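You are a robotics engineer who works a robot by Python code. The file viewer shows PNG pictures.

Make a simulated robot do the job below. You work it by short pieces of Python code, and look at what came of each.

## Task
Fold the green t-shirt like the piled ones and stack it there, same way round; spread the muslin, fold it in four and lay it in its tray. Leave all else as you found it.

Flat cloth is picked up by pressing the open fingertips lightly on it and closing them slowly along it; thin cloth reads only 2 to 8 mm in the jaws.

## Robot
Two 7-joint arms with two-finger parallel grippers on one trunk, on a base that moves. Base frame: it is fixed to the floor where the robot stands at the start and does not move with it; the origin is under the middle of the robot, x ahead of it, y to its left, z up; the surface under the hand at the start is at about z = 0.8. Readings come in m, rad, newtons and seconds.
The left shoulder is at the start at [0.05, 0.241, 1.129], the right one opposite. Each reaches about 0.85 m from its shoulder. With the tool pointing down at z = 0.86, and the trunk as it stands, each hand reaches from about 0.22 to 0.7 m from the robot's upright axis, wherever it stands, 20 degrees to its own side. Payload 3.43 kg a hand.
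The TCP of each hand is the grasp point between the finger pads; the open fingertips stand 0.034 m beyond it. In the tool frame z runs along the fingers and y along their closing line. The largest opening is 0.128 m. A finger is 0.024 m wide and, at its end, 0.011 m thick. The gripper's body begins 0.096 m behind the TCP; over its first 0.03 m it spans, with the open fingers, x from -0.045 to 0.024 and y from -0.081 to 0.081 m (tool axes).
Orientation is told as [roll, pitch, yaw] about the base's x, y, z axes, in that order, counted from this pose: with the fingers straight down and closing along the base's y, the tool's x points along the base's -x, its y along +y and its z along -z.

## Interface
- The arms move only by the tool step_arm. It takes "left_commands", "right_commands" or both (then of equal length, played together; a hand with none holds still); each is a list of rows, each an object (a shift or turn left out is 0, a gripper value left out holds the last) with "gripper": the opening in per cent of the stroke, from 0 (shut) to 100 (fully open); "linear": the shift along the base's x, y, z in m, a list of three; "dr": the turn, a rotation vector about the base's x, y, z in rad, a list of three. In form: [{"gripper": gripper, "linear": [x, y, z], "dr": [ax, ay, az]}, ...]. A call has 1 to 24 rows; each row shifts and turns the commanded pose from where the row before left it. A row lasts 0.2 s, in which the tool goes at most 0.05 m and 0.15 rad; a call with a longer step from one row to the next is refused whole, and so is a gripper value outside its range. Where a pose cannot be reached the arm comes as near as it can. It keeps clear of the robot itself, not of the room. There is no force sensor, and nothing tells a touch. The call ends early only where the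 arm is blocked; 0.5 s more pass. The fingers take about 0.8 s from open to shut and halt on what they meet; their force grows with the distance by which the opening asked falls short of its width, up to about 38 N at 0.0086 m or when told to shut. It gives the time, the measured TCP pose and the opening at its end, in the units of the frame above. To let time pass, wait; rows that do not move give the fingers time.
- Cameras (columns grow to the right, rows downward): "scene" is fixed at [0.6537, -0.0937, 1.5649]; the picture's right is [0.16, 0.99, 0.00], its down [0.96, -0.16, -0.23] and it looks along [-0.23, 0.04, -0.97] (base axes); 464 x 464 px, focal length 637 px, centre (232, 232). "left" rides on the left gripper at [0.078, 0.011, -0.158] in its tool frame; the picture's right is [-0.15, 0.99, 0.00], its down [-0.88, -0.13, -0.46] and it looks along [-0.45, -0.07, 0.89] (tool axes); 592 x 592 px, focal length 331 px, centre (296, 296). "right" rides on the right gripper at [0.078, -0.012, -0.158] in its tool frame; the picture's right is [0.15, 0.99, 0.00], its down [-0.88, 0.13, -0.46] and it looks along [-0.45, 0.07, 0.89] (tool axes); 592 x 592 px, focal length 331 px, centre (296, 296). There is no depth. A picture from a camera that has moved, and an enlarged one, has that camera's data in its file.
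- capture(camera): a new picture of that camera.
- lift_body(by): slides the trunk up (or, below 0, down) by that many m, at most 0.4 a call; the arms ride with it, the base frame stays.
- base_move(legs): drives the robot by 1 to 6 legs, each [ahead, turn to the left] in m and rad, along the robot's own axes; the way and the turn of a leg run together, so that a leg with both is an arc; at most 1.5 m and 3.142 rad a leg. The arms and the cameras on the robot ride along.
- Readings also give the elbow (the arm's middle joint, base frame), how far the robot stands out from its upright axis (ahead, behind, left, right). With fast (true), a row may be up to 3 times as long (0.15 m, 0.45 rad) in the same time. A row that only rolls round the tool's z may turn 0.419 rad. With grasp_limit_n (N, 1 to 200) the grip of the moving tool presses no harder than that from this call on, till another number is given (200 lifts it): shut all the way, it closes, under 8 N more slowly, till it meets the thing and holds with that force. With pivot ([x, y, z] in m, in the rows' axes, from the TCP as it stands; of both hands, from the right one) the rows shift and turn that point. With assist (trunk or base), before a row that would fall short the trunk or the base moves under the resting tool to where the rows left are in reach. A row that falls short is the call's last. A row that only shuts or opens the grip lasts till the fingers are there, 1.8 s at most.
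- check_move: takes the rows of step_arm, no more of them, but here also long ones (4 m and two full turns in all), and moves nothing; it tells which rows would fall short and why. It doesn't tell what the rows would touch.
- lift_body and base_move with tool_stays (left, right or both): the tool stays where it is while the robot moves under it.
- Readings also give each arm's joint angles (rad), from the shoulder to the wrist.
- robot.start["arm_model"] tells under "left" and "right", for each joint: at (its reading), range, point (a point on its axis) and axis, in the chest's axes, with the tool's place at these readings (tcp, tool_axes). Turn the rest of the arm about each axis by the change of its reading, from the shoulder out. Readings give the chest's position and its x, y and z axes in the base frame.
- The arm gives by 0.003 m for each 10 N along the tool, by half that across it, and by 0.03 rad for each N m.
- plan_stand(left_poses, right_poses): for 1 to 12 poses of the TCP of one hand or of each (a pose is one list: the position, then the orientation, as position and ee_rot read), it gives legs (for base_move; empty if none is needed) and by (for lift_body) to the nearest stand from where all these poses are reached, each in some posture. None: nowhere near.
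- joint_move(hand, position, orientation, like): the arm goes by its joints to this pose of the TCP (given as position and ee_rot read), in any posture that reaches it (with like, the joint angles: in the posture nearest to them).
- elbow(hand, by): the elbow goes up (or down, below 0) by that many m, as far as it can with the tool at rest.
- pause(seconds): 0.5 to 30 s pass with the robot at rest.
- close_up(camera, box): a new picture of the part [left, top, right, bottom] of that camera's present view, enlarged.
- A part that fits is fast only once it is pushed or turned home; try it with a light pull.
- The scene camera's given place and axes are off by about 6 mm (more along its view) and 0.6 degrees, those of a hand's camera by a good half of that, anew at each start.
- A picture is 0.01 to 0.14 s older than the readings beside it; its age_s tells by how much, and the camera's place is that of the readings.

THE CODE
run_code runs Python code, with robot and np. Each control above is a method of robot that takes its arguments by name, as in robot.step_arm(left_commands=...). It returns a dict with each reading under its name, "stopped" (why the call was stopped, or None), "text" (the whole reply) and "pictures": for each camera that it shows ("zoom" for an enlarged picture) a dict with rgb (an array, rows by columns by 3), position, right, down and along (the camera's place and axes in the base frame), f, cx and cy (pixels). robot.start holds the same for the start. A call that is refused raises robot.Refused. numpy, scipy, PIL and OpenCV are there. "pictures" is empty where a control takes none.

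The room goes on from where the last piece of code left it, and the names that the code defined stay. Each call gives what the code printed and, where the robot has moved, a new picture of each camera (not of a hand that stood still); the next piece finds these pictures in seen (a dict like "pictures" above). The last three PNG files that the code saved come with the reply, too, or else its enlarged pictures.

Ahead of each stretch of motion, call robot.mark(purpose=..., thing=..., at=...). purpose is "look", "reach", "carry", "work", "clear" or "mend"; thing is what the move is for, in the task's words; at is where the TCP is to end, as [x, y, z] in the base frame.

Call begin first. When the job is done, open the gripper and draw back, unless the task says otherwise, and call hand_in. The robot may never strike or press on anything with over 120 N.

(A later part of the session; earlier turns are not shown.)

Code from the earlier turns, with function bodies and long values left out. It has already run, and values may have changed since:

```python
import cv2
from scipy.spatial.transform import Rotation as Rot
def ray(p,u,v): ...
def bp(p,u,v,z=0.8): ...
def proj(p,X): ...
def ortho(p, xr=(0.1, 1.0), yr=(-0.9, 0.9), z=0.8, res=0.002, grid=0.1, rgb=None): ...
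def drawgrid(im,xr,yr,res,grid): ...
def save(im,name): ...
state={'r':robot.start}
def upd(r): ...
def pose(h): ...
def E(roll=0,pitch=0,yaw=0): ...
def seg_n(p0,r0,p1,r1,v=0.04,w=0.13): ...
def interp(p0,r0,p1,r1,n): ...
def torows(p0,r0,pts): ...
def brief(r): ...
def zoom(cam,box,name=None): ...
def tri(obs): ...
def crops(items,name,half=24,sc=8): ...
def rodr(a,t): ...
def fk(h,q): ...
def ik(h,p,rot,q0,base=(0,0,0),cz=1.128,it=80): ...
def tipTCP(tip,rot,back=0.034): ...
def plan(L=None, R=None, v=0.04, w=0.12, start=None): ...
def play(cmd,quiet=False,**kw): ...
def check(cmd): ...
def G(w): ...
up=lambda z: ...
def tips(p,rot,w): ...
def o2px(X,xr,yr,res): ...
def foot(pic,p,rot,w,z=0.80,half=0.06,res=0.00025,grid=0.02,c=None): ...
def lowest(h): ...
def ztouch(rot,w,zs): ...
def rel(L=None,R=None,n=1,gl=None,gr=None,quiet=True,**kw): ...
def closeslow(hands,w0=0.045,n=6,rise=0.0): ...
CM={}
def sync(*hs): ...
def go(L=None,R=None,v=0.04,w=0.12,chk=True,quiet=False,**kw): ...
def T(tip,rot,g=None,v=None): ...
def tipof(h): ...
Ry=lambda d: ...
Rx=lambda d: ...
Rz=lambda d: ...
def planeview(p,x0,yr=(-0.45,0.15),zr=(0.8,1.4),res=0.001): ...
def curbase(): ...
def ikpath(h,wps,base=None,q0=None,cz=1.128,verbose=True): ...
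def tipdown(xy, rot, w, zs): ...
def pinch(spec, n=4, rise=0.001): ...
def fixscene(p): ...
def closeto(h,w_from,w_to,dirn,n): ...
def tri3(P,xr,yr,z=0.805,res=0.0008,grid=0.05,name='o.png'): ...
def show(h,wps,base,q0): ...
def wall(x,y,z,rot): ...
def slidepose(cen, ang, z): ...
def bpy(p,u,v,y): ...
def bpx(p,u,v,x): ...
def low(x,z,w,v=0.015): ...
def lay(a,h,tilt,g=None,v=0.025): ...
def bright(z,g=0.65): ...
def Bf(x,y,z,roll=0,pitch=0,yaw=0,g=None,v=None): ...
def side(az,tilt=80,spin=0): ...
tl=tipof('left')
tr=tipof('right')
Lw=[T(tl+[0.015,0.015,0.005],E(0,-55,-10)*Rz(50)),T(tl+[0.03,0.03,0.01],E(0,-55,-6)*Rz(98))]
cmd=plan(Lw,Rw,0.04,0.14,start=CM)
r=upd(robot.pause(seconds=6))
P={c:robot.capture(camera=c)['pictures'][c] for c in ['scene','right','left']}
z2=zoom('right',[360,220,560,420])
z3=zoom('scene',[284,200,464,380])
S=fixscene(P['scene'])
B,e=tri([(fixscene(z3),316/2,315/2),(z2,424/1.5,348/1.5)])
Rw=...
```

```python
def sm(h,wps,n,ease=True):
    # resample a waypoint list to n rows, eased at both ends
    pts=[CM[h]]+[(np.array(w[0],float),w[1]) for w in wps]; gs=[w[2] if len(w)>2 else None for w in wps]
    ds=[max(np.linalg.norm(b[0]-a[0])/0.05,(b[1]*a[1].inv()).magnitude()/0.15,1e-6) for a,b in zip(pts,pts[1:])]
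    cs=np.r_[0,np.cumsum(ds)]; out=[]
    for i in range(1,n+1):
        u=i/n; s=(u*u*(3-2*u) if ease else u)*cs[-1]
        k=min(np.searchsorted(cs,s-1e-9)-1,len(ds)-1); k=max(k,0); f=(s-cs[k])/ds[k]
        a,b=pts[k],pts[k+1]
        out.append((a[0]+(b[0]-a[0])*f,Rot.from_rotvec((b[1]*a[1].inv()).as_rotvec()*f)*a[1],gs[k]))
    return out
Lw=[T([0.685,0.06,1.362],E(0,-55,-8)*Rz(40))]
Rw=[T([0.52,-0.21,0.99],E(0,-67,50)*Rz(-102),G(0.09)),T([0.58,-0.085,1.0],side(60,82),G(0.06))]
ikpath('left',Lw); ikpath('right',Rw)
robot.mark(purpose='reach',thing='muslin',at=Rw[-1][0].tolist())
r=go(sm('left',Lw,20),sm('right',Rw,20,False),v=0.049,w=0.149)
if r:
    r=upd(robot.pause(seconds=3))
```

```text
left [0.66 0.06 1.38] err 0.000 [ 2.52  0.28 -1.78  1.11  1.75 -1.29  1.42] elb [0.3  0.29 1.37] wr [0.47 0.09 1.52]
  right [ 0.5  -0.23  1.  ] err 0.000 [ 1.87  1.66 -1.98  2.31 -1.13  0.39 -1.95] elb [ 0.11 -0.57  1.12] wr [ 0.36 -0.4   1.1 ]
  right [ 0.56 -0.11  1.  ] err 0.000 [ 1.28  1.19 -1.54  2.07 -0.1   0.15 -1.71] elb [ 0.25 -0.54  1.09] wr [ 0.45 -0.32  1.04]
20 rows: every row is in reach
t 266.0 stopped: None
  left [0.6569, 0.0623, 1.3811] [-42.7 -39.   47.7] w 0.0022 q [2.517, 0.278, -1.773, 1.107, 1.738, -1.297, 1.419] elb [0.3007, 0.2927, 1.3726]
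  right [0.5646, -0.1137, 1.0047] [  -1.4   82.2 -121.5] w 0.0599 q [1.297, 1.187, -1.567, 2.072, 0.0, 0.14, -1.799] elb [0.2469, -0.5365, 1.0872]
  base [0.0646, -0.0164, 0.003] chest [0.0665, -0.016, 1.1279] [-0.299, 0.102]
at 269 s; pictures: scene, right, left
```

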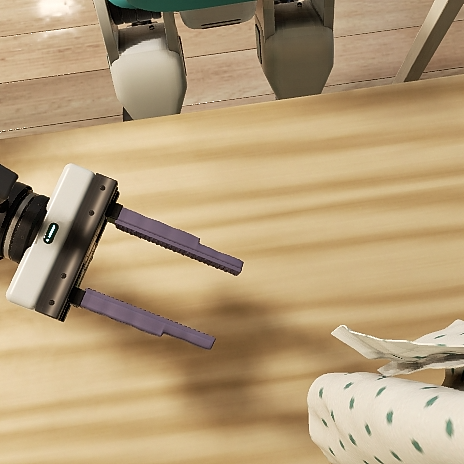

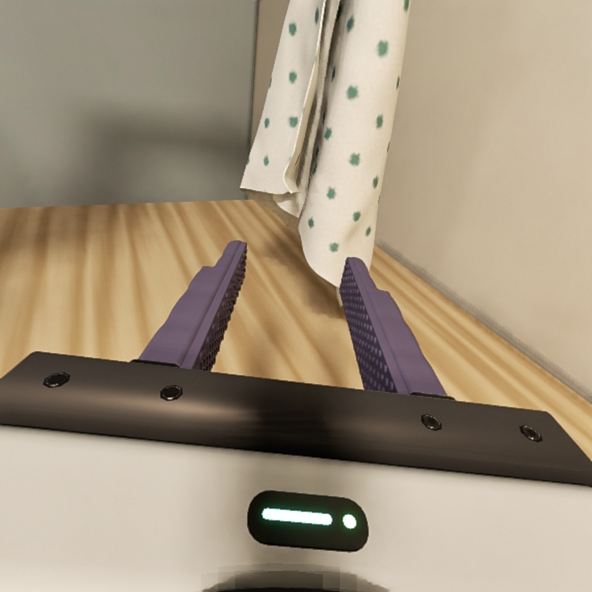

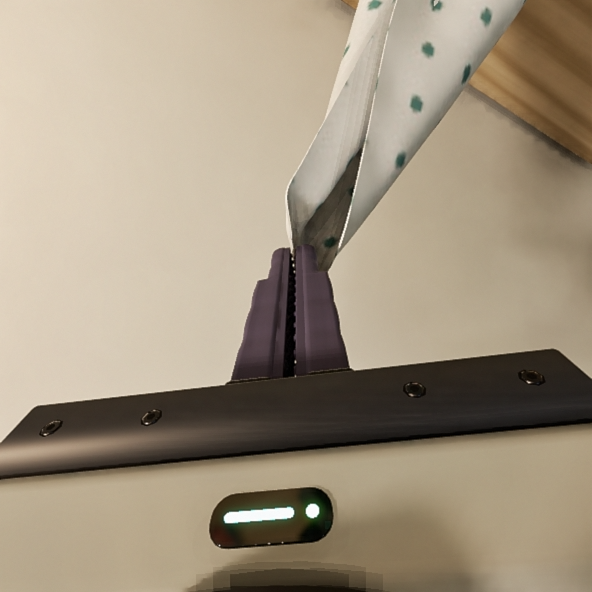

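```python
z2=zoom('right',[215,70,375,230]); save(cv2.resize(z2['rgb'],None,fx=1.5,fy=1.5,interpolation=cv2.INTER_CUBIC),'/tmp/b.png')
z3=zoom('scene',[304,280,464,440]); save(cv2.resize(z3['rgb'],None,fx=2,fy=2,interpolation=cv2.INTER_CUBIC),'/tmp/c.png')
z4=zoom('right',[230,0,430,200]); save(cv2.resize(z4['rgb'],None,fx=1.5,fy=1.5,interpolation=cv2.INTER_CUBIC),'/tmp/a.png')
```

```text
at 269 s; pictures: b.png, c.png, a.png
```

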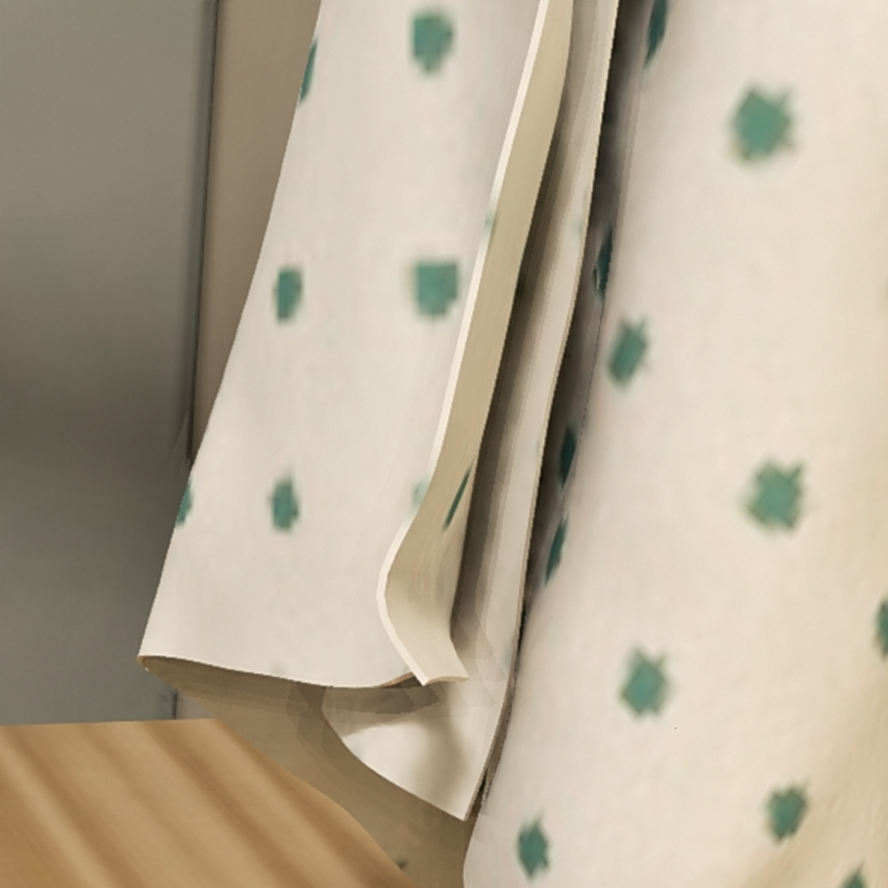

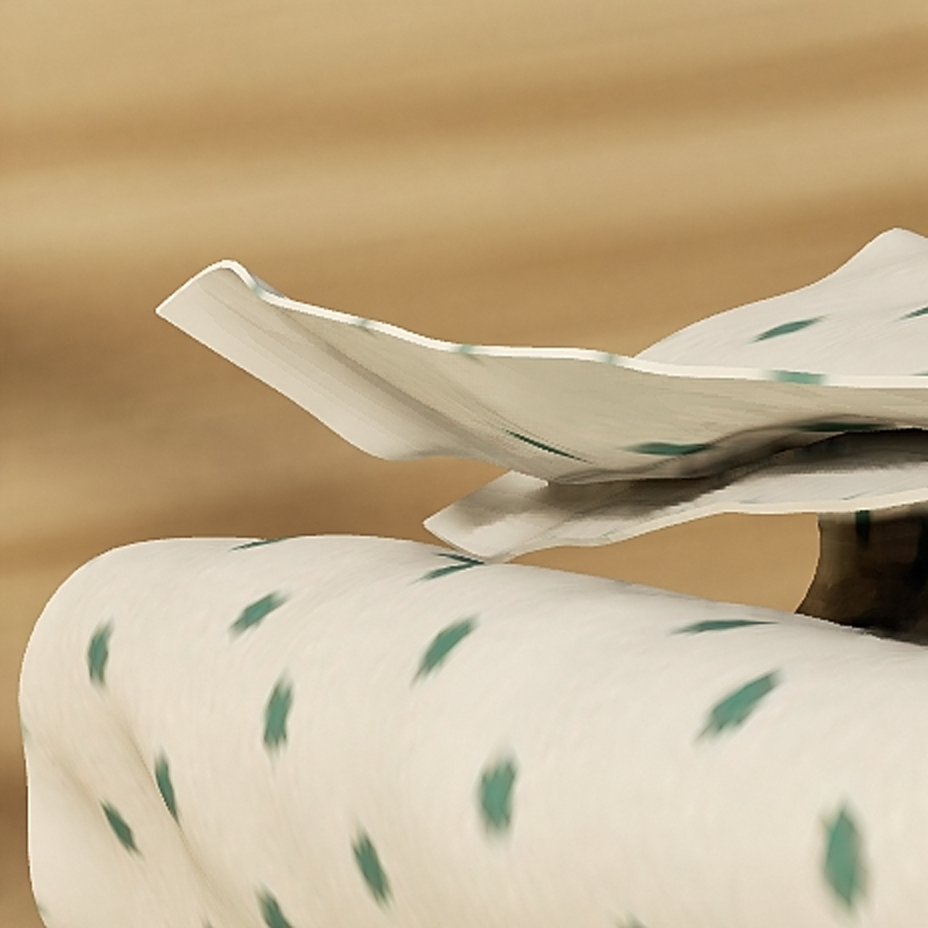

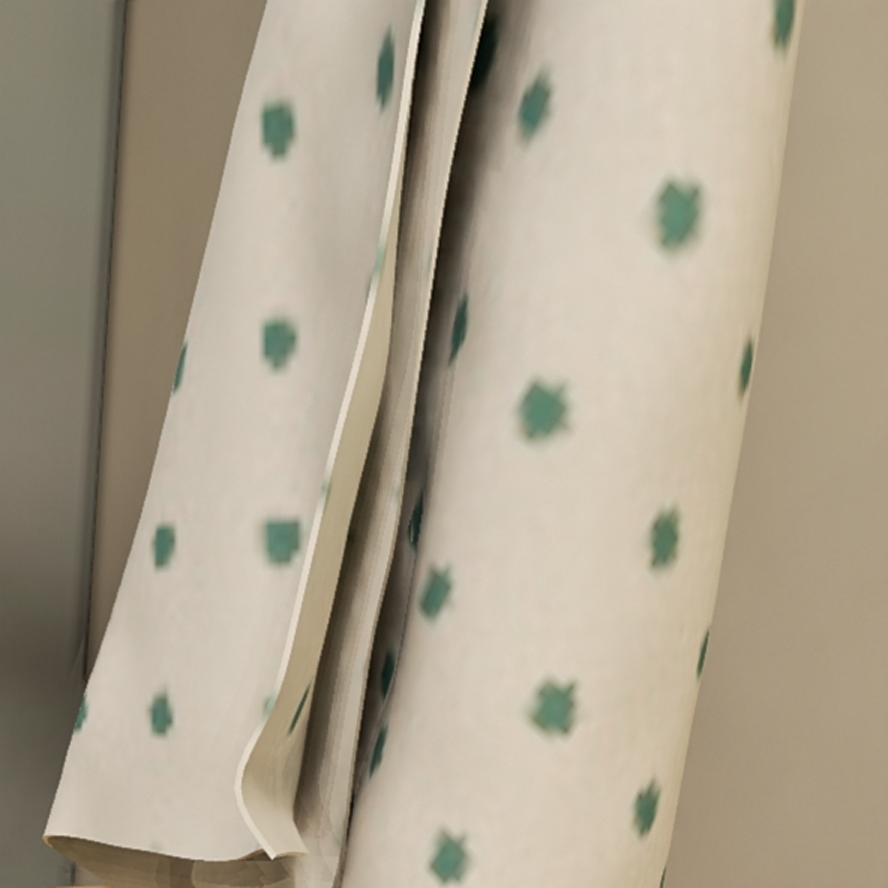

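```python
Z3=fixscene(z3)
def t2(a,b,Z=Z3): return tri([(Z,a[0]/2,a[1]/2),(z2,b[0]/1.5,b[1]/1.5)])
for Z in (Z3,z3):
    print('D tip',t2((158,312),(425,683),Z))
    print('D kink',t2((228,263),(381,590),Z))
    print('D lower edge bend',t2((385,458),(466,678),Z))
    print('D edge dot',t2((465,350),(490,222),Z))
    print('B tip',t2((425,524),(465,820),Z))
    print('left lobe',t2((897,230),(140,657),Z))
# calibrate the scene camera on the right fingertips
tp=tips(*pose('right'),0.06); print(np.round(tp,4))
S=robot.capture(camera='scene')['pictures']['scene']
for t in tp: print(np.round(proj(fixscene(S),np.array(t)),1).tolist(), np.round(proj(S,np.array(t)),1).tolist())
z5=zoom('scene',[170,230,290,370]); 
im=z5['rgb'].copy()
for t in tp:
    cv2.polylines(im,[proj(fixscene(z5),np.array(t)).astype(np.int32)],True,(255,0,0),1)
    cv2.polylines(im,[proj(z5,np.array(t)).astype(np.int32)],True,(0,0,255),1)
save(cv2.resize(im,None,fx=2,fy=2),'/tmp/a.png')
```

```text
D tip (array([ 6.1790e-01, -4.0000e-04,  1.0148e+00]), [[-3.0, 7.0], [-9.7, -3.1]])
D kink (array([0.6135, 0.0091, 1.0257]), [[-3.3, 8.2], [-11.1, -3.6]])
D lower edge bend (array([0.644 , 0.0304, 1.004 ]), [[-3.4, 7.4], [-9.2, -2.9]])
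D edge dot (array([0.6335, 0.0282, 1.0728]), [[-5.1, 13.0], [-16.1, -5.7]])
B tip (array([0.6549, 0.041 , 0.9731]), [[-3.6, 7.6], [-9.1, -2.8]])
left lobe (array([0.6227, 0.1242, 0.9759]), [[-2.4, 8.3], [-8.7, -2.9]])
D tip (array([ 0.6228, -0.0014,  1.0136]), [[3.4, -8.1], [10.9, 3.3]])
D kink (array([0.6183, 0.008 , 1.0245]), [[2.8, -7.4], [9.7, 3.1]])
D lower edge bend (array([0.6491, 0.0295, 1.0027]), [[3.1, -7.4], [8.7, 2.7]])
D edge dot (array([0.6384, 0.0271, 1.0719]), [[1.5, -4.2], [4.9, 1.8]])
B tip (array([0.6601, 0.0402, 0.9716]), [[2.8, -6.4], [7.3, 2.1]])
left lobe (array([0.6273, 0.123 , 0.9747]), [[1.7, -6.4], [6.5, 2.0]])
[[[ 0.5546 -0.071   0.9881]
  [ 0.5563 -0.0682  1.0119]
  [ 0.5468 -0.0626  1.0119]
  [ 0.5451 -0.0654  0.9881]]

 [[ 0.6064 -0.1012  0.988 ]
  [ 0.6081 -0.0984  1.0118]
  [ 0.6176 -0.104   1.0118]
  [ 0.6159 -0.1068  0.988 ]]]
[[236.4, 281.9], [240.0, 278.9], [244.5, 267.4], [240.6, 270.8]] [[239.1, 271.6], [242.8, 268.2], [247.3, 256.8], [243.3, 260.6]]
[[212.4, 344.0], [215.1, 343.7], [210.4, 355.9], [207.8, 355.7]] [[215.2, 333.2], [218.1, 332.4], [213.4, 344.5], [210.7, 344.8]]
at 269 s; pictures: a.png
```

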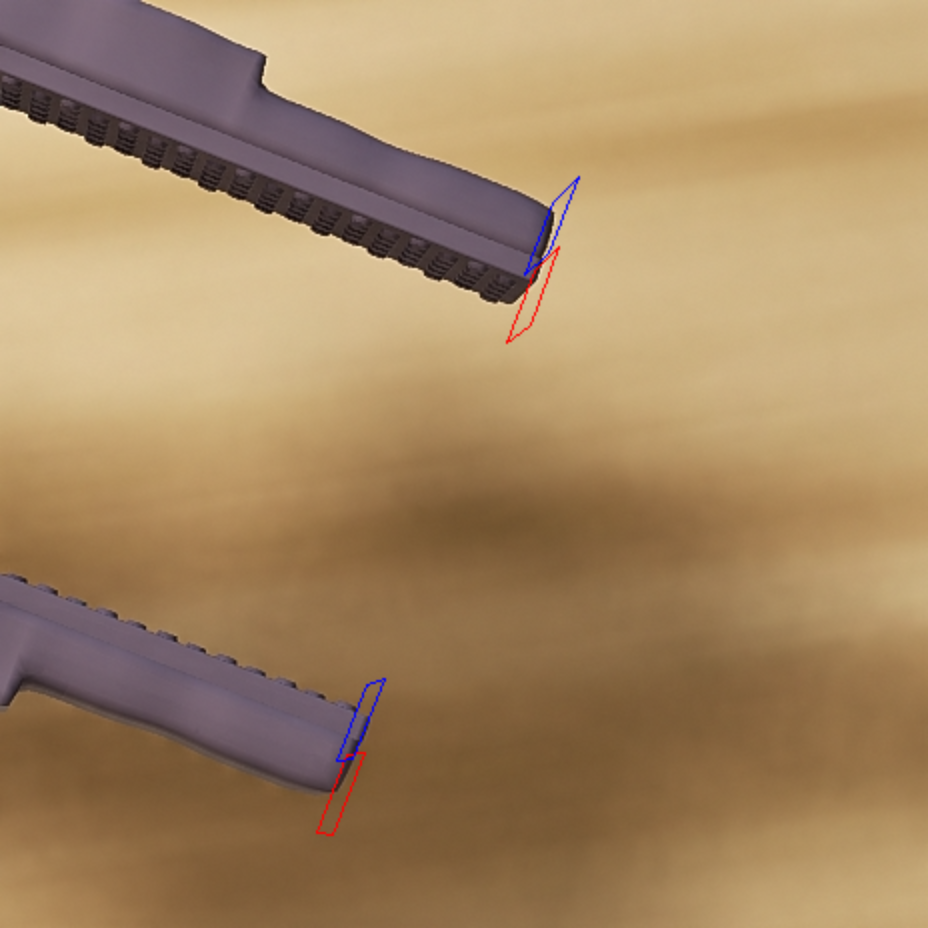

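```python
rr=side(55,82); d=rr.apply([0,0,-1])
tg=np.array([0.631,0.0165,1.022])
robot.mark(purpose='reach',thing='muslin',at=T(tg,rr)[0].tolist())
r=go(R=[T(tg-0.05*d,rr,G(0.04),0.025),T(tg,rr,G(0.04),0.015)])
z2=zoom('right',[215,150,395,330]); save(cv2.resize(z2['rgb'],None,fx=1.5,fy=1.5,interpolation=cv2.INTER_CUBIC),'/tmp/b.png')
z3=zoom('scene',[274,260,434,420]); save(cv2.resize(z3['rgb'],None,fx=2,fy=2,interpolation=cv2.INTER_CUBIC),'/tmp/c.png')
```

```text
7 rows: every row is in reach
t 271.4 stopped: None
  left [0.6569, 0.0624, 1.3812] [-42.7 -38.9  47.7] w 0.0022 q [2.519, 0.279, -1.773, 1.108, 1.738, -1.297, 1.419] elb [0.3007, 0.2927, 1.3726]
  right [0.6133, -0.0109, 1.0277] [  -1.    82.1 -125.8] w 0.04 q [1.424, 0.817, -1.62, 1.969, 0.017, -0.208, -1.716] elb [0.3439, -0.4687, 1.0925]
  base [0.0647, -0.0164, 0.003] chest [0.0666, -0.0159, 1.1279] [-0.299, 0.102]
at 271 s; pictures: scene, right, b.png, c.png
```

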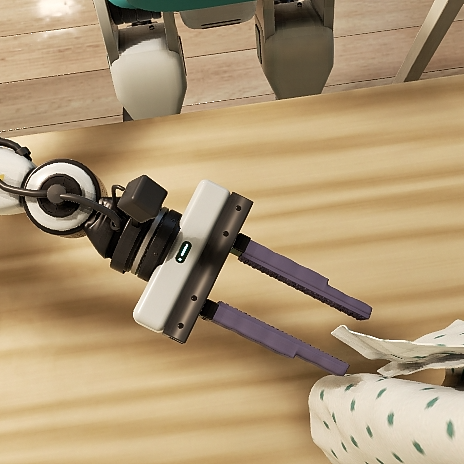

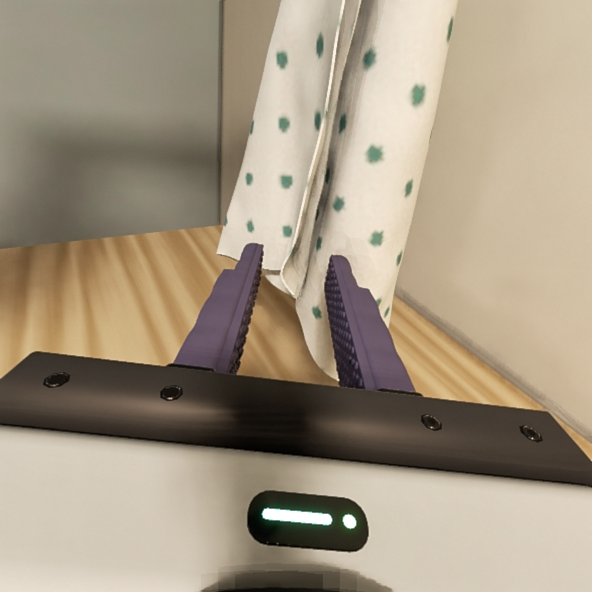

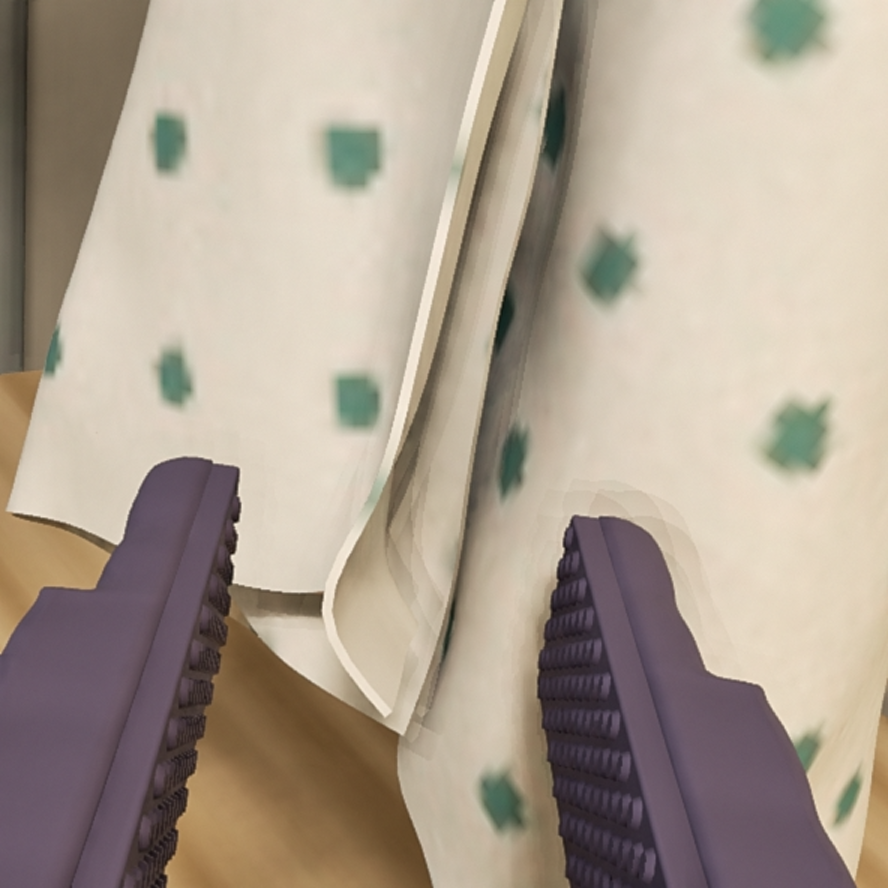

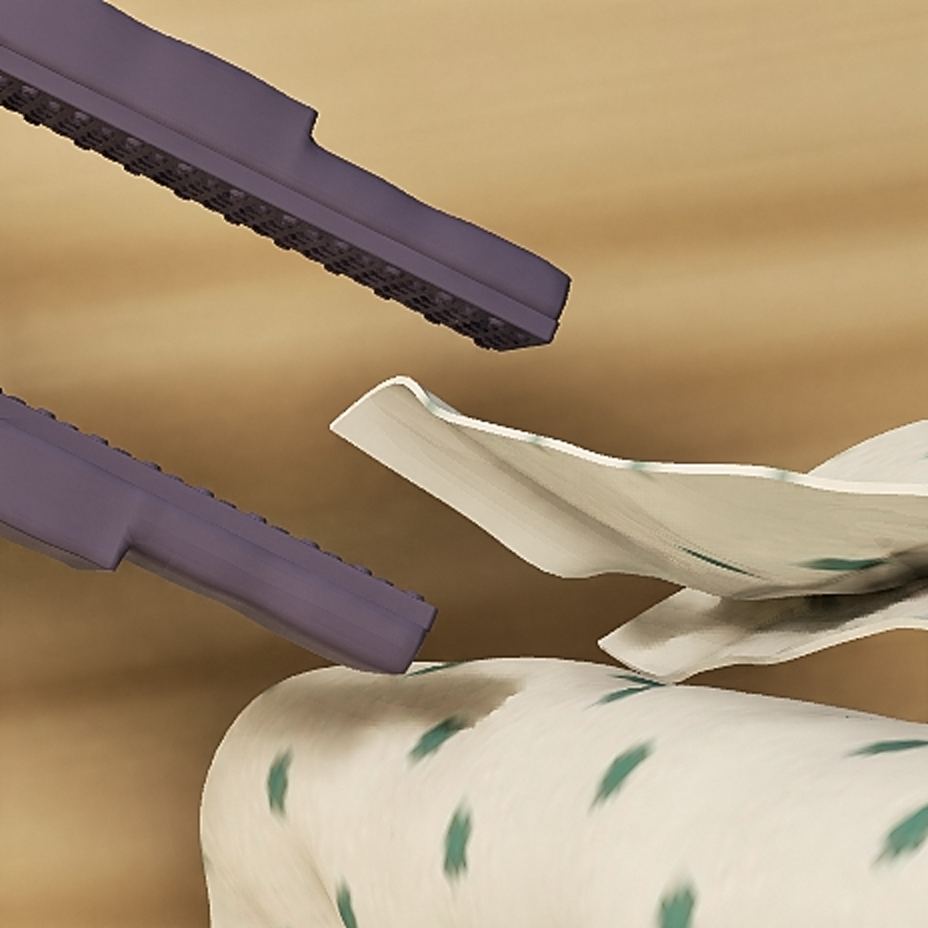

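```python
r=play({'right_commands':[dict(gripper=G(0.02)),dict(gripper=0.0),dict(gripper=0.0)]})
am=robot.start['arm_model']['left']
print(am if not isinstance(am,dict) else {k:(v if k!='joints' else [j['range'] for j in v]) for k,v in am.items()})
```

```text
t 272.8 stopped: None
  left [0.6569, 0.0624, 1.3812] [-42.7 -39.   47.6] w 0.0022 q [2.519, 0.279, -1.773, 1.108, 1.738, -1.297, 1.419] elb [0.3007, 0.2927, 1.3726]
  right [0.6134, -0.0109, 1.0277] [  -0.9   82.2 -125.9] w 0.0017 q [1.424, 0.817, -1.621, 1.969, 0.017, -0.208, -1.716] elb [0.3439, -0.4687, 1.0925]
  base [0.0647, -0.0164, 0.003] chest [0.0666, -0.0159, 1.1279] [-0.299, 0.102]
{'at': [1.47306, 0.4667, -1.12923, 1.69594, 1.52926, -1.97519, 1.20218], 'range': [[-1.15192, 2.96706], [-0.40143, 2.56563], [-2.56563, 2.56563], [0.03491, 2.51327], [-2.86234, 2.86234], [-2.00713, 2.00713], [-3.00197, 3.00197]], 'point': [[0.05, 0.1767, 0.0], [0.05, 0.2411, 0.0], [0.1327, 0.283, -0.0081], [0.3345, 0.3645, -0.0193], [0.3851, 0.2891, 0.0177], [0.4528, 0.1142, 0.098], [0.4528, 0.1142, 0.043]], 'axis': [[0.0, -1.0, 0.0], [0.0975, 0.0, 0.9952], [-0.8888, -0.4499, 0.0871], [0.1032, -0.3817, -0.9185], [-0.332, 0.8573, -0.3935], [-0.9325, -0.361, 0.0001], [0.0001, 0.0, 1.0]], 'slides': [False, False, False, False, False, False, False], 'tcp': [0.4528, 0.1142, -0.138], 'tool_axes': [[-1.0, -0.0008, 0.0001], [-0.0008, 1.0, 0.0], [-0.0001, 0.0, -1.0]]}
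at 273 s; pictures: scene, right
```

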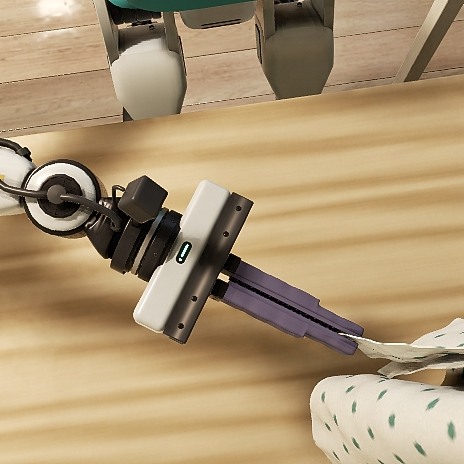

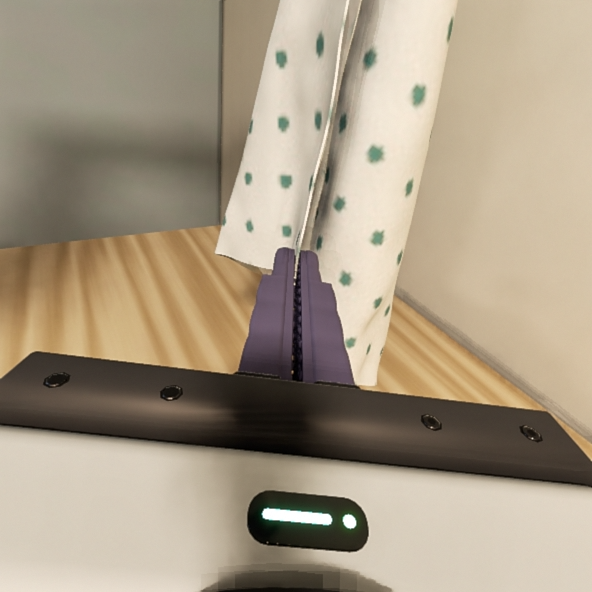

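```python
def LR(tilt,yaw,psi): return E(0,-tilt,yaw)*Rz(psi-yaw)
def tryp(Lw,Rw,v=0.045,w=0.14):
    cmd=plan(Lw,Rw,v,w,start=CM); return check(cmd)
for yawL,tl,psi in [(-20,55,150),(-35,55,150),(-20,70,170),(0,55,150)]:
    print('--',yawL,tl,psi)
    Lw=[T([0.62,0.12,1.36],LR(60,-12,80)),T([0.55,0.16,1.31],LR(tl,yawL,120)),T([0.50,0.17,1.23],LR(tl,yawL,psi)),T([0.62,0.15,1.05],LR(60,-10,psi+15)),T([0.76,0.13,0.88],LR(60,-10,psi+25))]
    ikpath('left',Lw)
Rw=[T([0.53,-0.04,1.07],side(58,75)),T([0.45,-0.14,1.17],side(50,55)),T([0.42,-0.16,1.22],E(25,-25,0)*Rz(-100)),T([0.54,-0.18,1.03],E(10,-10,0)*Rz(-100)),T([0.69,-0.20,0.85],E(0,0,-100))]
ikpath('right',Rw);
```

```text
-- -20 55 150
  left [0.59 0.13 1.38] err 0.000 [ 2.65  0.62 -1.8   1.56  1.73 -1.23  2.39] elb [0.24 0.39 1.36] wr [0.39 0.17 1.5 ]
  left [0.52 0.17 1.33] err 0.003 [ 2.97  0.84 -2.12  1.81  2.05 -1.11  3.  ] elb [0.16 0.44 1.34] wr [0.34 0.24 1.47]
  left [0.47 0.18 1.25] err 0.099 [ 2.97  1.06 -2.29  1.88  2.28 -1.05  3.  ] elb [0.16 0.49 1.29] wr [0.37 0.32 1.41]
  left [0.59 0.16 1.07] err 0.127 [ 2.53  0.95 -2.57  1.92  2.23 -0.29  3.  ] elb [0.24 0.47 1.27] wr [0.48 0.31 1.2 ]
  left [0.73 0.14 0.9 ] err 0.049 [ 1.89  0.5  -2.57  1.66  2.86  0.59  2.64] elb [0.38 0.37 1.2 ] wr [0.53 0.22 0.98]
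-- -35 55 150
  left [0.59 0.13 1.38] err 0.000 [ 2.65  0.62 -1.8   1.56  1.73 -1.23  2.39] elb [0.24 0.39 1.36] wr [0.39 0.17 1.5 ]
  left [0.53 0.18 1.33] err 0.000 [ 2.63  0.98 -1.75  1.73  2.06 -1.22  2.98] elb [0.21 0.47 1.29] wr [0.37 0.29 1.47]
  left [0.48 0.19 1.25] err 0.070 [ 2.97  1.11 -2.36  1.86  2.43 -1.01  3.  ] elb [0.16 0.5  1.27] wr [0.39 0.34 1.39]
  left [0.59 0.16 1.07] err 0.127 [ 2.53  0.95 -2.57  1.92  2.23 -0.29  3.  ] elb [0.24 0.47 1.27] wr [0.48 0.31 1.2 ]
  left [0.73 0.14 0.9 ] err 0.049 [ 1.89  0.5  -2.57  1.66  2.86  0.59  2.64] elb [0.38 0.37 1.2 ] wr [0.53 0.22 0.98]
-- -20 70 170
  left [0.59 0.13 1.38] err 0.000 [ 2.65  0.62 -1.8   1.56  1.73 -1.23  2.39] elb [0.24 0.39 1.36] wr [0.39 0.17 1.5 ]
  left [0.52 0.17 1.32] err 0.032 [ 2.97  1.05 -2.13  1.99  1.86 -0.91  3.  ] elb [0.16 0.49 1.29] wr [0.33 0.28 1.42]
  left [0.47 0.18 1.24] err 0.140 [ 2.97  1.35 -2.46  2.04  2.31 -0.66  3.  ] elb [0.14 0.53 1.2 ] wr [0.38 0.37 1.31]
  left [0.59 0.16 1.07] err 0.135 [ 2.38  0.98 -2.57  1.97  2.53  0.04  3.  ] elb [0.25 0.48 1.25] wr [0.48 0.31 1.14]
  left [0.73 0.14 0.9 ] err 0.049 [ 1.89  0.5  -2.57  1.66  2.86  0.59  2.99] elb [0.38 0.37 1.2 ] wr [0.53 0.22 0.98]
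-- 0 55 150
  left [0.59 0.13 1.38] err 0.000 [ 2.65  0.62 -1.8   1.56  1.73 -1.23  2.39] elb [0.24 0.39 1.36] wr [0.39 0.17 1.5 ]
  left [0.52 0.16 1.33] err 0.020 [ 2.97  0.65 -2.1   1.75  1.93 -1.27  3.  ] elb [0.17 0.4  1.38] wr [0.34 0.17 1.48]
  left [0.47 0.17 1.25] err 0.129 [ 2.97  0.88 -2.23  1.81  2.15 -1.2   3.  ] elb [0.16 0.45 1.33] wr [0.37 0.27 1.45]
  left [0.59 0.16 1.07] err 0.127 [ 2.53  0.95 -2.57  1.92  2.23 -0.29  3.  ] elb [0.24 0.47 1.27] wr [0.48 0.31 1.2 ]
  left [0.73 0.14 0.9 ] err 0.049 [ 1.89  0.5  -2.57  1.66  2.86  0.59  2.64] elb [0.38 0.37 1.2 ] wr [0.53 0.22 0.98]
  right [ 0.51 -0.07  1.08] err 0.000 [ 2.12  1.09 -2.13  2.34  0.44 -0.16 -1.84] elb [ 0.26 -0.52  1.2 ] wr [ 0.39 -0.26  1.14]
  right [ 0.43 -0.16  1.19] err 0.000 [ 2.97  1.26 -2.22  2.33  2.15 -0.89 -2.94] elb [ 0.15 -0.55  1.23] wr [ 0.31 -0.31  1.32]
  right [ 0.41 -0.17  1.25] err 0.029 [ 1.82  0.69 -0.54  2.04  1.95 -2.01 -3.  ] elb [ 0.35 -0.44  1.2 ] wr [ 0.29 -0.26  1.43]
  right [ 0.53 -0.19  1.06] err 0.088 [ 1.66  0.76 -1.13  1.99  1.67 -1.81 -3.  ] elb [ 0.37 -0.43  1.1 ] wr [ 0.45 -0.21  1.28]
  right [ 0.69 -0.2   0.88] err 0.133 [ 2.12  0.28 -2.57  1.69  1.55 -0.67 -3.  ] elb [ 0.38 -0.33  1.27] wr [ 0.54 -0.17  1.07]
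at 273 s; pictures: none, as the robot has not moved
```

```python
def maxpsi(tip,tl,yaw,q0,base=None,cz=1.128):
    base=base or curbase(); q=np.array(q0); best=None
    for psi in range(30,260,10):
        q2,e,W=ik('left',*T(tip,LR(tl,yaw,psi))[:2],q,base,cz,it=120)
        if e>0.002: 
            if best is not None or psi>60: break
            continue
        q=q2; best=(psi,np.round(q,2).tolist(),np.round(W[3],2).tolist())
    return best
q0=state['r']['left_joint angles']
for tip in ([0.38,0.17,1.23],[0.46,0.17,1.23],[0.58,0.15,1.05],[0.74,0.13,0.87]):
    print(tip)
    for tl,yaw in [(30,-40),(50,-70),(55,-40),(75,-70),(75,-45),(55,-15)]:
        print('  ',tl,yaw,maxpsi(tip,tl,yaw,q0))
Rw=[T([0.56,-0.06,1.05],side(72,80)),T([0.47,-0.14,1.14],side(80,65)),T([0.38,-0.18,1.22],side(75,50)),T([0.52,-0.18,1.03],side(75,25)),T([0.69,-0.20,0.85],E(0,0,-100))]
ikpath('right',Rw);
```

```text
[0.38, 0.17, 1.23]
   30 -40 (110, [2.9, 1.03, -1.82, 1.96, 2.4, -1.61, 3.0], [0.16, 0.48, 1.3])
   50 -70 (120, [2.91, 1.35, -2.01, 2.0, 2.58, -1.4, 3.0], [0.14, 0.52, 1.21])
   55 -40 (100, [2.81, 1.42, -1.6, 2.29, 2.21, -1.37, 2.91], [0.14, 0.53, 1.19])
   75 -70 (140, [1.65, 1.77, -0.95, 2.21, 2.79, -1.03, 3.0], [0.07, 0.53, 1.14])
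   75 -45 (150, [1.35, 2.2, -0.53, 2.5, 2.8, -0.66, 3.0], [-0.05, 0.48, 1.18])
   55 -15 (90, [2.97, 1.16, -1.59, 2.39, 2.05, -1.5, 2.93], [0.14, 0.5, 1.27])
[0.46, 0.17, 1.23]
   30 -40 (120, [2.8, 0.91, -1.94, 1.78, 2.32, -1.52, 3.0], [0.19, 0.46, 1.32])
   50 -70 (130, [2.69, 1.19, -1.98, 1.79, 2.55, -1.33, 3.0], [0.18, 0.51, 1.24])
   55 -40 (110, [2.67, 1.32, -1.71, 2.16, 2.08, -1.23, 2.95], [0.16, 0.52, 1.21])
   75 -70 (140, [2.17, 1.53, -1.58, 2.01, 2.65, -1.01, 2.98], [0.14, 0.53, 1.15])
   75 -45 (160, [0.82, 2.12, -0.28, 2.37, 2.83, -0.46, 3.0], [0.01, 0.49, 1.25])
   55 -15 (100, [2.87, 1.11, -1.79, 2.29, 1.84, -1.34, 3.0], [0.16, 0.49, 1.28])
[0.58, 0.15, 1.05]
   30 -40 (130, [2.64, 0.73, -2.45, 1.88, 2.24, -0.85, 3.0], [0.24, 0.42, 1.33])
   50 -70 (160, [2.43, 1.0, -2.41, 1.75, 2.69, -0.84, 3.0], [0.24, 0.48, 1.25])
   55 -40 (110, [2.17, 1.27, -1.96, 2.2, 1.55, -0.69, 2.95], [0.21, 0.52, 1.18])
   75 -70 (180, [1.74, 1.29, -1.8, 1.8, 2.86, -0.74, 2.97], [0.22, 0.52, 1.14])
   75 -45 (140, [2.46, 1.38, -2.57, 2.24, 1.84, -0.09, 3.0], [0.17, 0.53, 1.17])
   55 -15 (130, [0.78, 0.39, -0.27, 2.38, 0.58, -1.96, 3.0], [0.33, 0.34, 0.94])
[0.74, 0.13, 0.87]
   30 -40 (150, [1.97, 0.4, -2.44, 1.23, 2.39, -0.6, 3.0], [0.39, 0.33, 1.23])
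   50 -70 (180, [1.6, 0.57, -2.01, 0.88, 2.79, -0.92, 2.94], [0.39, 0.38, 1.13])
   55 -40 (190, [1.86, 0.68, -2.38, 1.53, 2.86, -0.04, 3.0], [0.36, 0.41, 1.19])
   75 -70 (200, [1.19, 0.6, -1.44, 0.7, 2.86, -1.07, 2.94], [0.36, 0.38, 1.03])
   75 -45 (110, [1.72, 0.68, -2.5, 1.43, 1.47, 0.57, 3.0], [0.36, 0.41, 1.15])
   55 -15 (180, [0.48, -0.28, 0.13, 1.74, 0.02, -1.28, 3.0], [0.27, 0.14, 0.87])
  right [ 0.55 -0.09  1.06] err 0.000 [ 1.8   1.1  -1.95  1.99  0.06  0.38 -1.68] elb [ 0.27 -0.52  1.16] wr [ 0.48 -0.31  1.1 ]
  right [ 0.46 -0.17  1.15] err 0.000 [ 2.63  1.27 -2.35  2.03 -0.33  0.9  -1.01] elb [ 0.18 -0.55  1.21] wr [ 0.43 -0.38  1.25]
  right [ 0.37 -0.21  1.24] err 0.000 [ 2.96  1.3  -2.12  2.02 -0.5   1.33 -0.42] elb [ 0.15 -0.55  1.22] wr [ 0.33 -0.38  1.39]
  right [ 0.52 -0.19  1.06] err 0.000 [ 2.51  0.84 -2.33  1.84 -0.75  1.11 -0.65] elb [ 0.26 -0.48  1.3 ] wr [ 0.49 -0.29  1.27]
  right [ 0.69 -0.2   0.88] err 0.000 [ 1.85  0.19 -2.38  0.82 -0.83  1.26 -0.99] elb [ 0.42 -0.3   1.2 ] wr [ 0.69 -0.2   1.12]
at 273 s; pictures: none, as the robot has not moved
```

```python
Lw=[T([0.62,0.10,1.365],LR(55,-25,58)),T([0.52,0.14,1.35],LR(55,-50,90)),T([0.425,0.155,1.24],LR(52,-68,112))]
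Rw=[T([0.565,-0.029,1.06],side(74,80)),T([0.45,-0.12,1.16],side(82,62)),T([0.375,-0.172,1.24],side(82,40))]
ikpath('left',Lw); ikpath('right',Rw)
cmd=plan(Lw,Rw,0.028,0.11,start=CM)
# pinch distance along the way
pl,rl=CM['left']; pr,rr=CM['right']; ds=[]
for a,b in zip(cmd['left_commands'],cmd['right_commands']):
    pl=pl+a['linear']; rl=Rot.from_rotvec(a['dr'])*rl; pr=pr+b['linear']; rr=Rot.from_rotvec(b['dr'])*rr
    ds.append(np.linalg.norm(pl+rl.apply([0,0,-0.034])-(pr+rr.apply([-0.012,0,-0.016]))))
print(np.round(ds,3)); print(check(cmd))
```

```text
left [0.59 0.11 1.38] err 0.000 [ 2.55  0.61 -1.68  1.37  1.91 -1.27  1.9 ] elb [0.27 0.39 1.35] wr [0.42 0.19 1.52]
  left [0.5  0.16 1.37] err 0.000 [ 2.56  0.93 -1.61  1.54  2.27 -1.34  2.43] elb [0.23 0.46 1.3 ] wr [0.38 0.31 1.5 ]
  left [0.41 0.18 1.26] err 0.000 [ 2.54  1.27 -1.67  1.92  2.48 -1.34  2.86] elb [0.18 0.52 1.22] wr [0.35 0.35 1.41]
  right [ 0.56 -0.06  1.07] err 0.000 [ 1.82  1.   -1.94  1.95  0.1   0.36 -1.68] elb [ 0.3  -0.51  1.17] wr [ 0.49 -0.28  1.11]
  right [ 0.45 -0.15  1.18] err 0.000 [ 2.79  1.16 -2.44  2.04 -0.25  0.91 -0.99] elb [ 0.18 -0.54  1.25] wr [ 0.42 -0.36  1.29]
  right [ 0.37 -0.19  1.27] err 0.000 [ 2.96  1.05 -2.14  1.83 -0.38  1.48 -0.56] elb [ 0.16 -0.52  1.29] wr [ 0.35 -0.34  1.45]
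[0.333 0.331 0.329 0.328 0.328 0.329 0.323 0.319 0.317 0.316 0.316 0.318
 0.322 0.328 0.32  0.315 0.315 0.318 0.324 0.334]
20 rows: every row is in reach
True
at 273 s; pictures: scene
```

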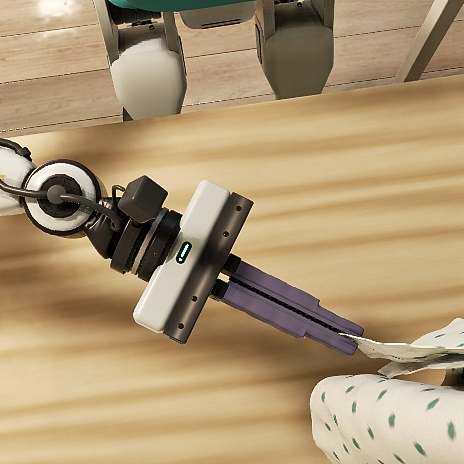

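```python
robot.mark(purpose='work',thing='muslin',at=Rw[-1][0].tolist())
r=go(Lw,Rw,v=0.028,w=0.11,chk=False)
r=upd(robot.pause(seconds=2))
```

```text
t 277.3 stopped: None
  left [0.4157, 0.179, 1.2639] [ -0.2  52.  111.9] w 0.0022 q [2.571, 1.265, -1.703, 1.916, 2.489, -1.34, 2.861] elb [0.179, 0.5168, 1.2214]
  right [0.3744, -0.1919, 1.2628] [  0.   40.3 -98.1] w 0.0017 q [2.623, 1.114, -1.719, 1.836, -0.518, 1.541, -0.403] elb [0.1991, -0.5237, 1.2605]
  base [0.0647, -0.0164, 0.003] chest [0.0674, -0.0161, 1.1274] [-0.299, 0.102]
at 279 s; pictures: scene, right, left
```

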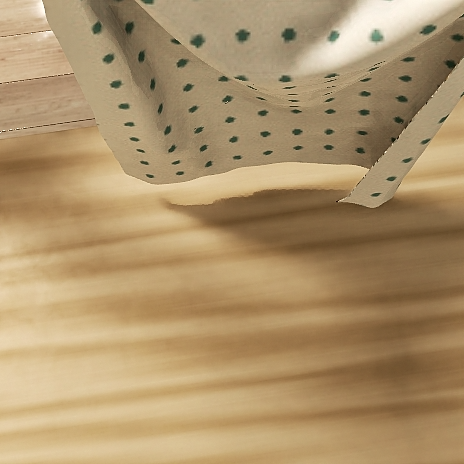

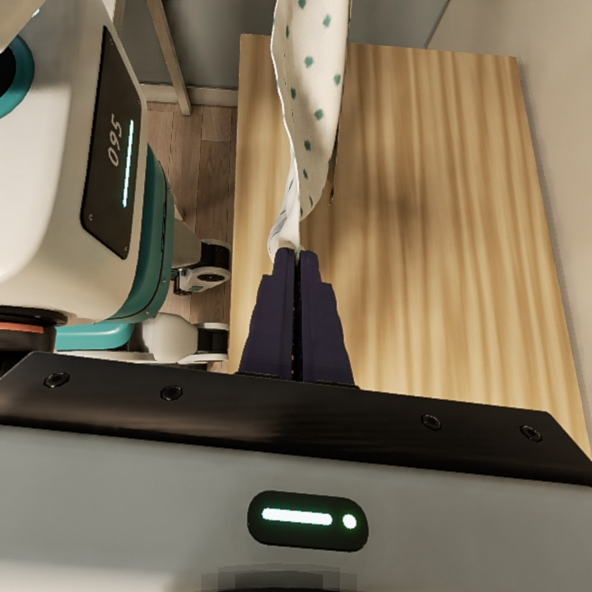

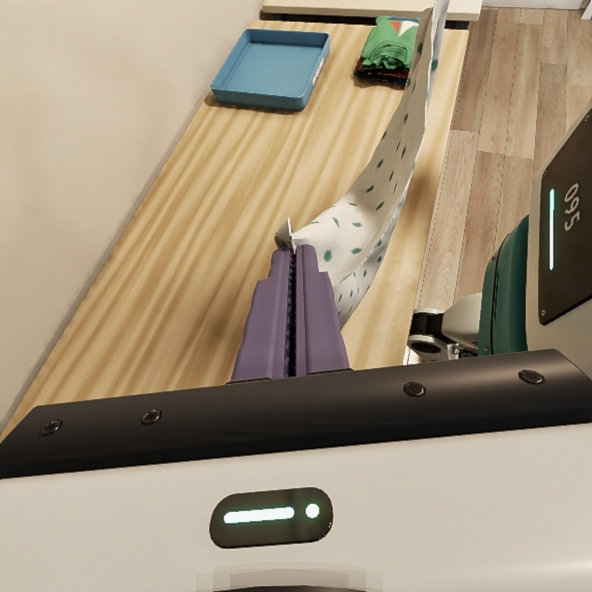

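```python
P={c:robot.capture(camera=c)['pictures'][c] for c in ['scene','right','left']}
save(cv2.resize(bright(P['scene'],0.75)[:260],None,fx=2.6,fy=2.6,interpolation=cv2.INTER_CUBIC),'/tmp/a.png')
zl=zoom('left',[180,0,520,340]); save(cv2.resize(zl['rgb'],None,fx=1.6,fy=1.6,interpolation=cv2.INTER_CUBIC),'/tmp/b.png')
zr=zoom('right',[160,0,440,280]); save(cv2.resize(zr['rgb'],None,fx=1.6,fy=1.6,interpolation=cv2.INTER_CUBIC),'/tmp/c.png')
print(proj(P['left'],tipof('right')),proj(P['right'],tipof('left')),proj(P['scene'],tipof('left')),proj(P['scene'],tipof('right')))
```

```text
[440.88504568  -6.6119698 ] [ 342.4329005  -102.14762244] [586.2060352  -78.08442599] [ 31.33178356 -63.81207263]
at 281 s; pictures: a.png, b.png, c.png
```

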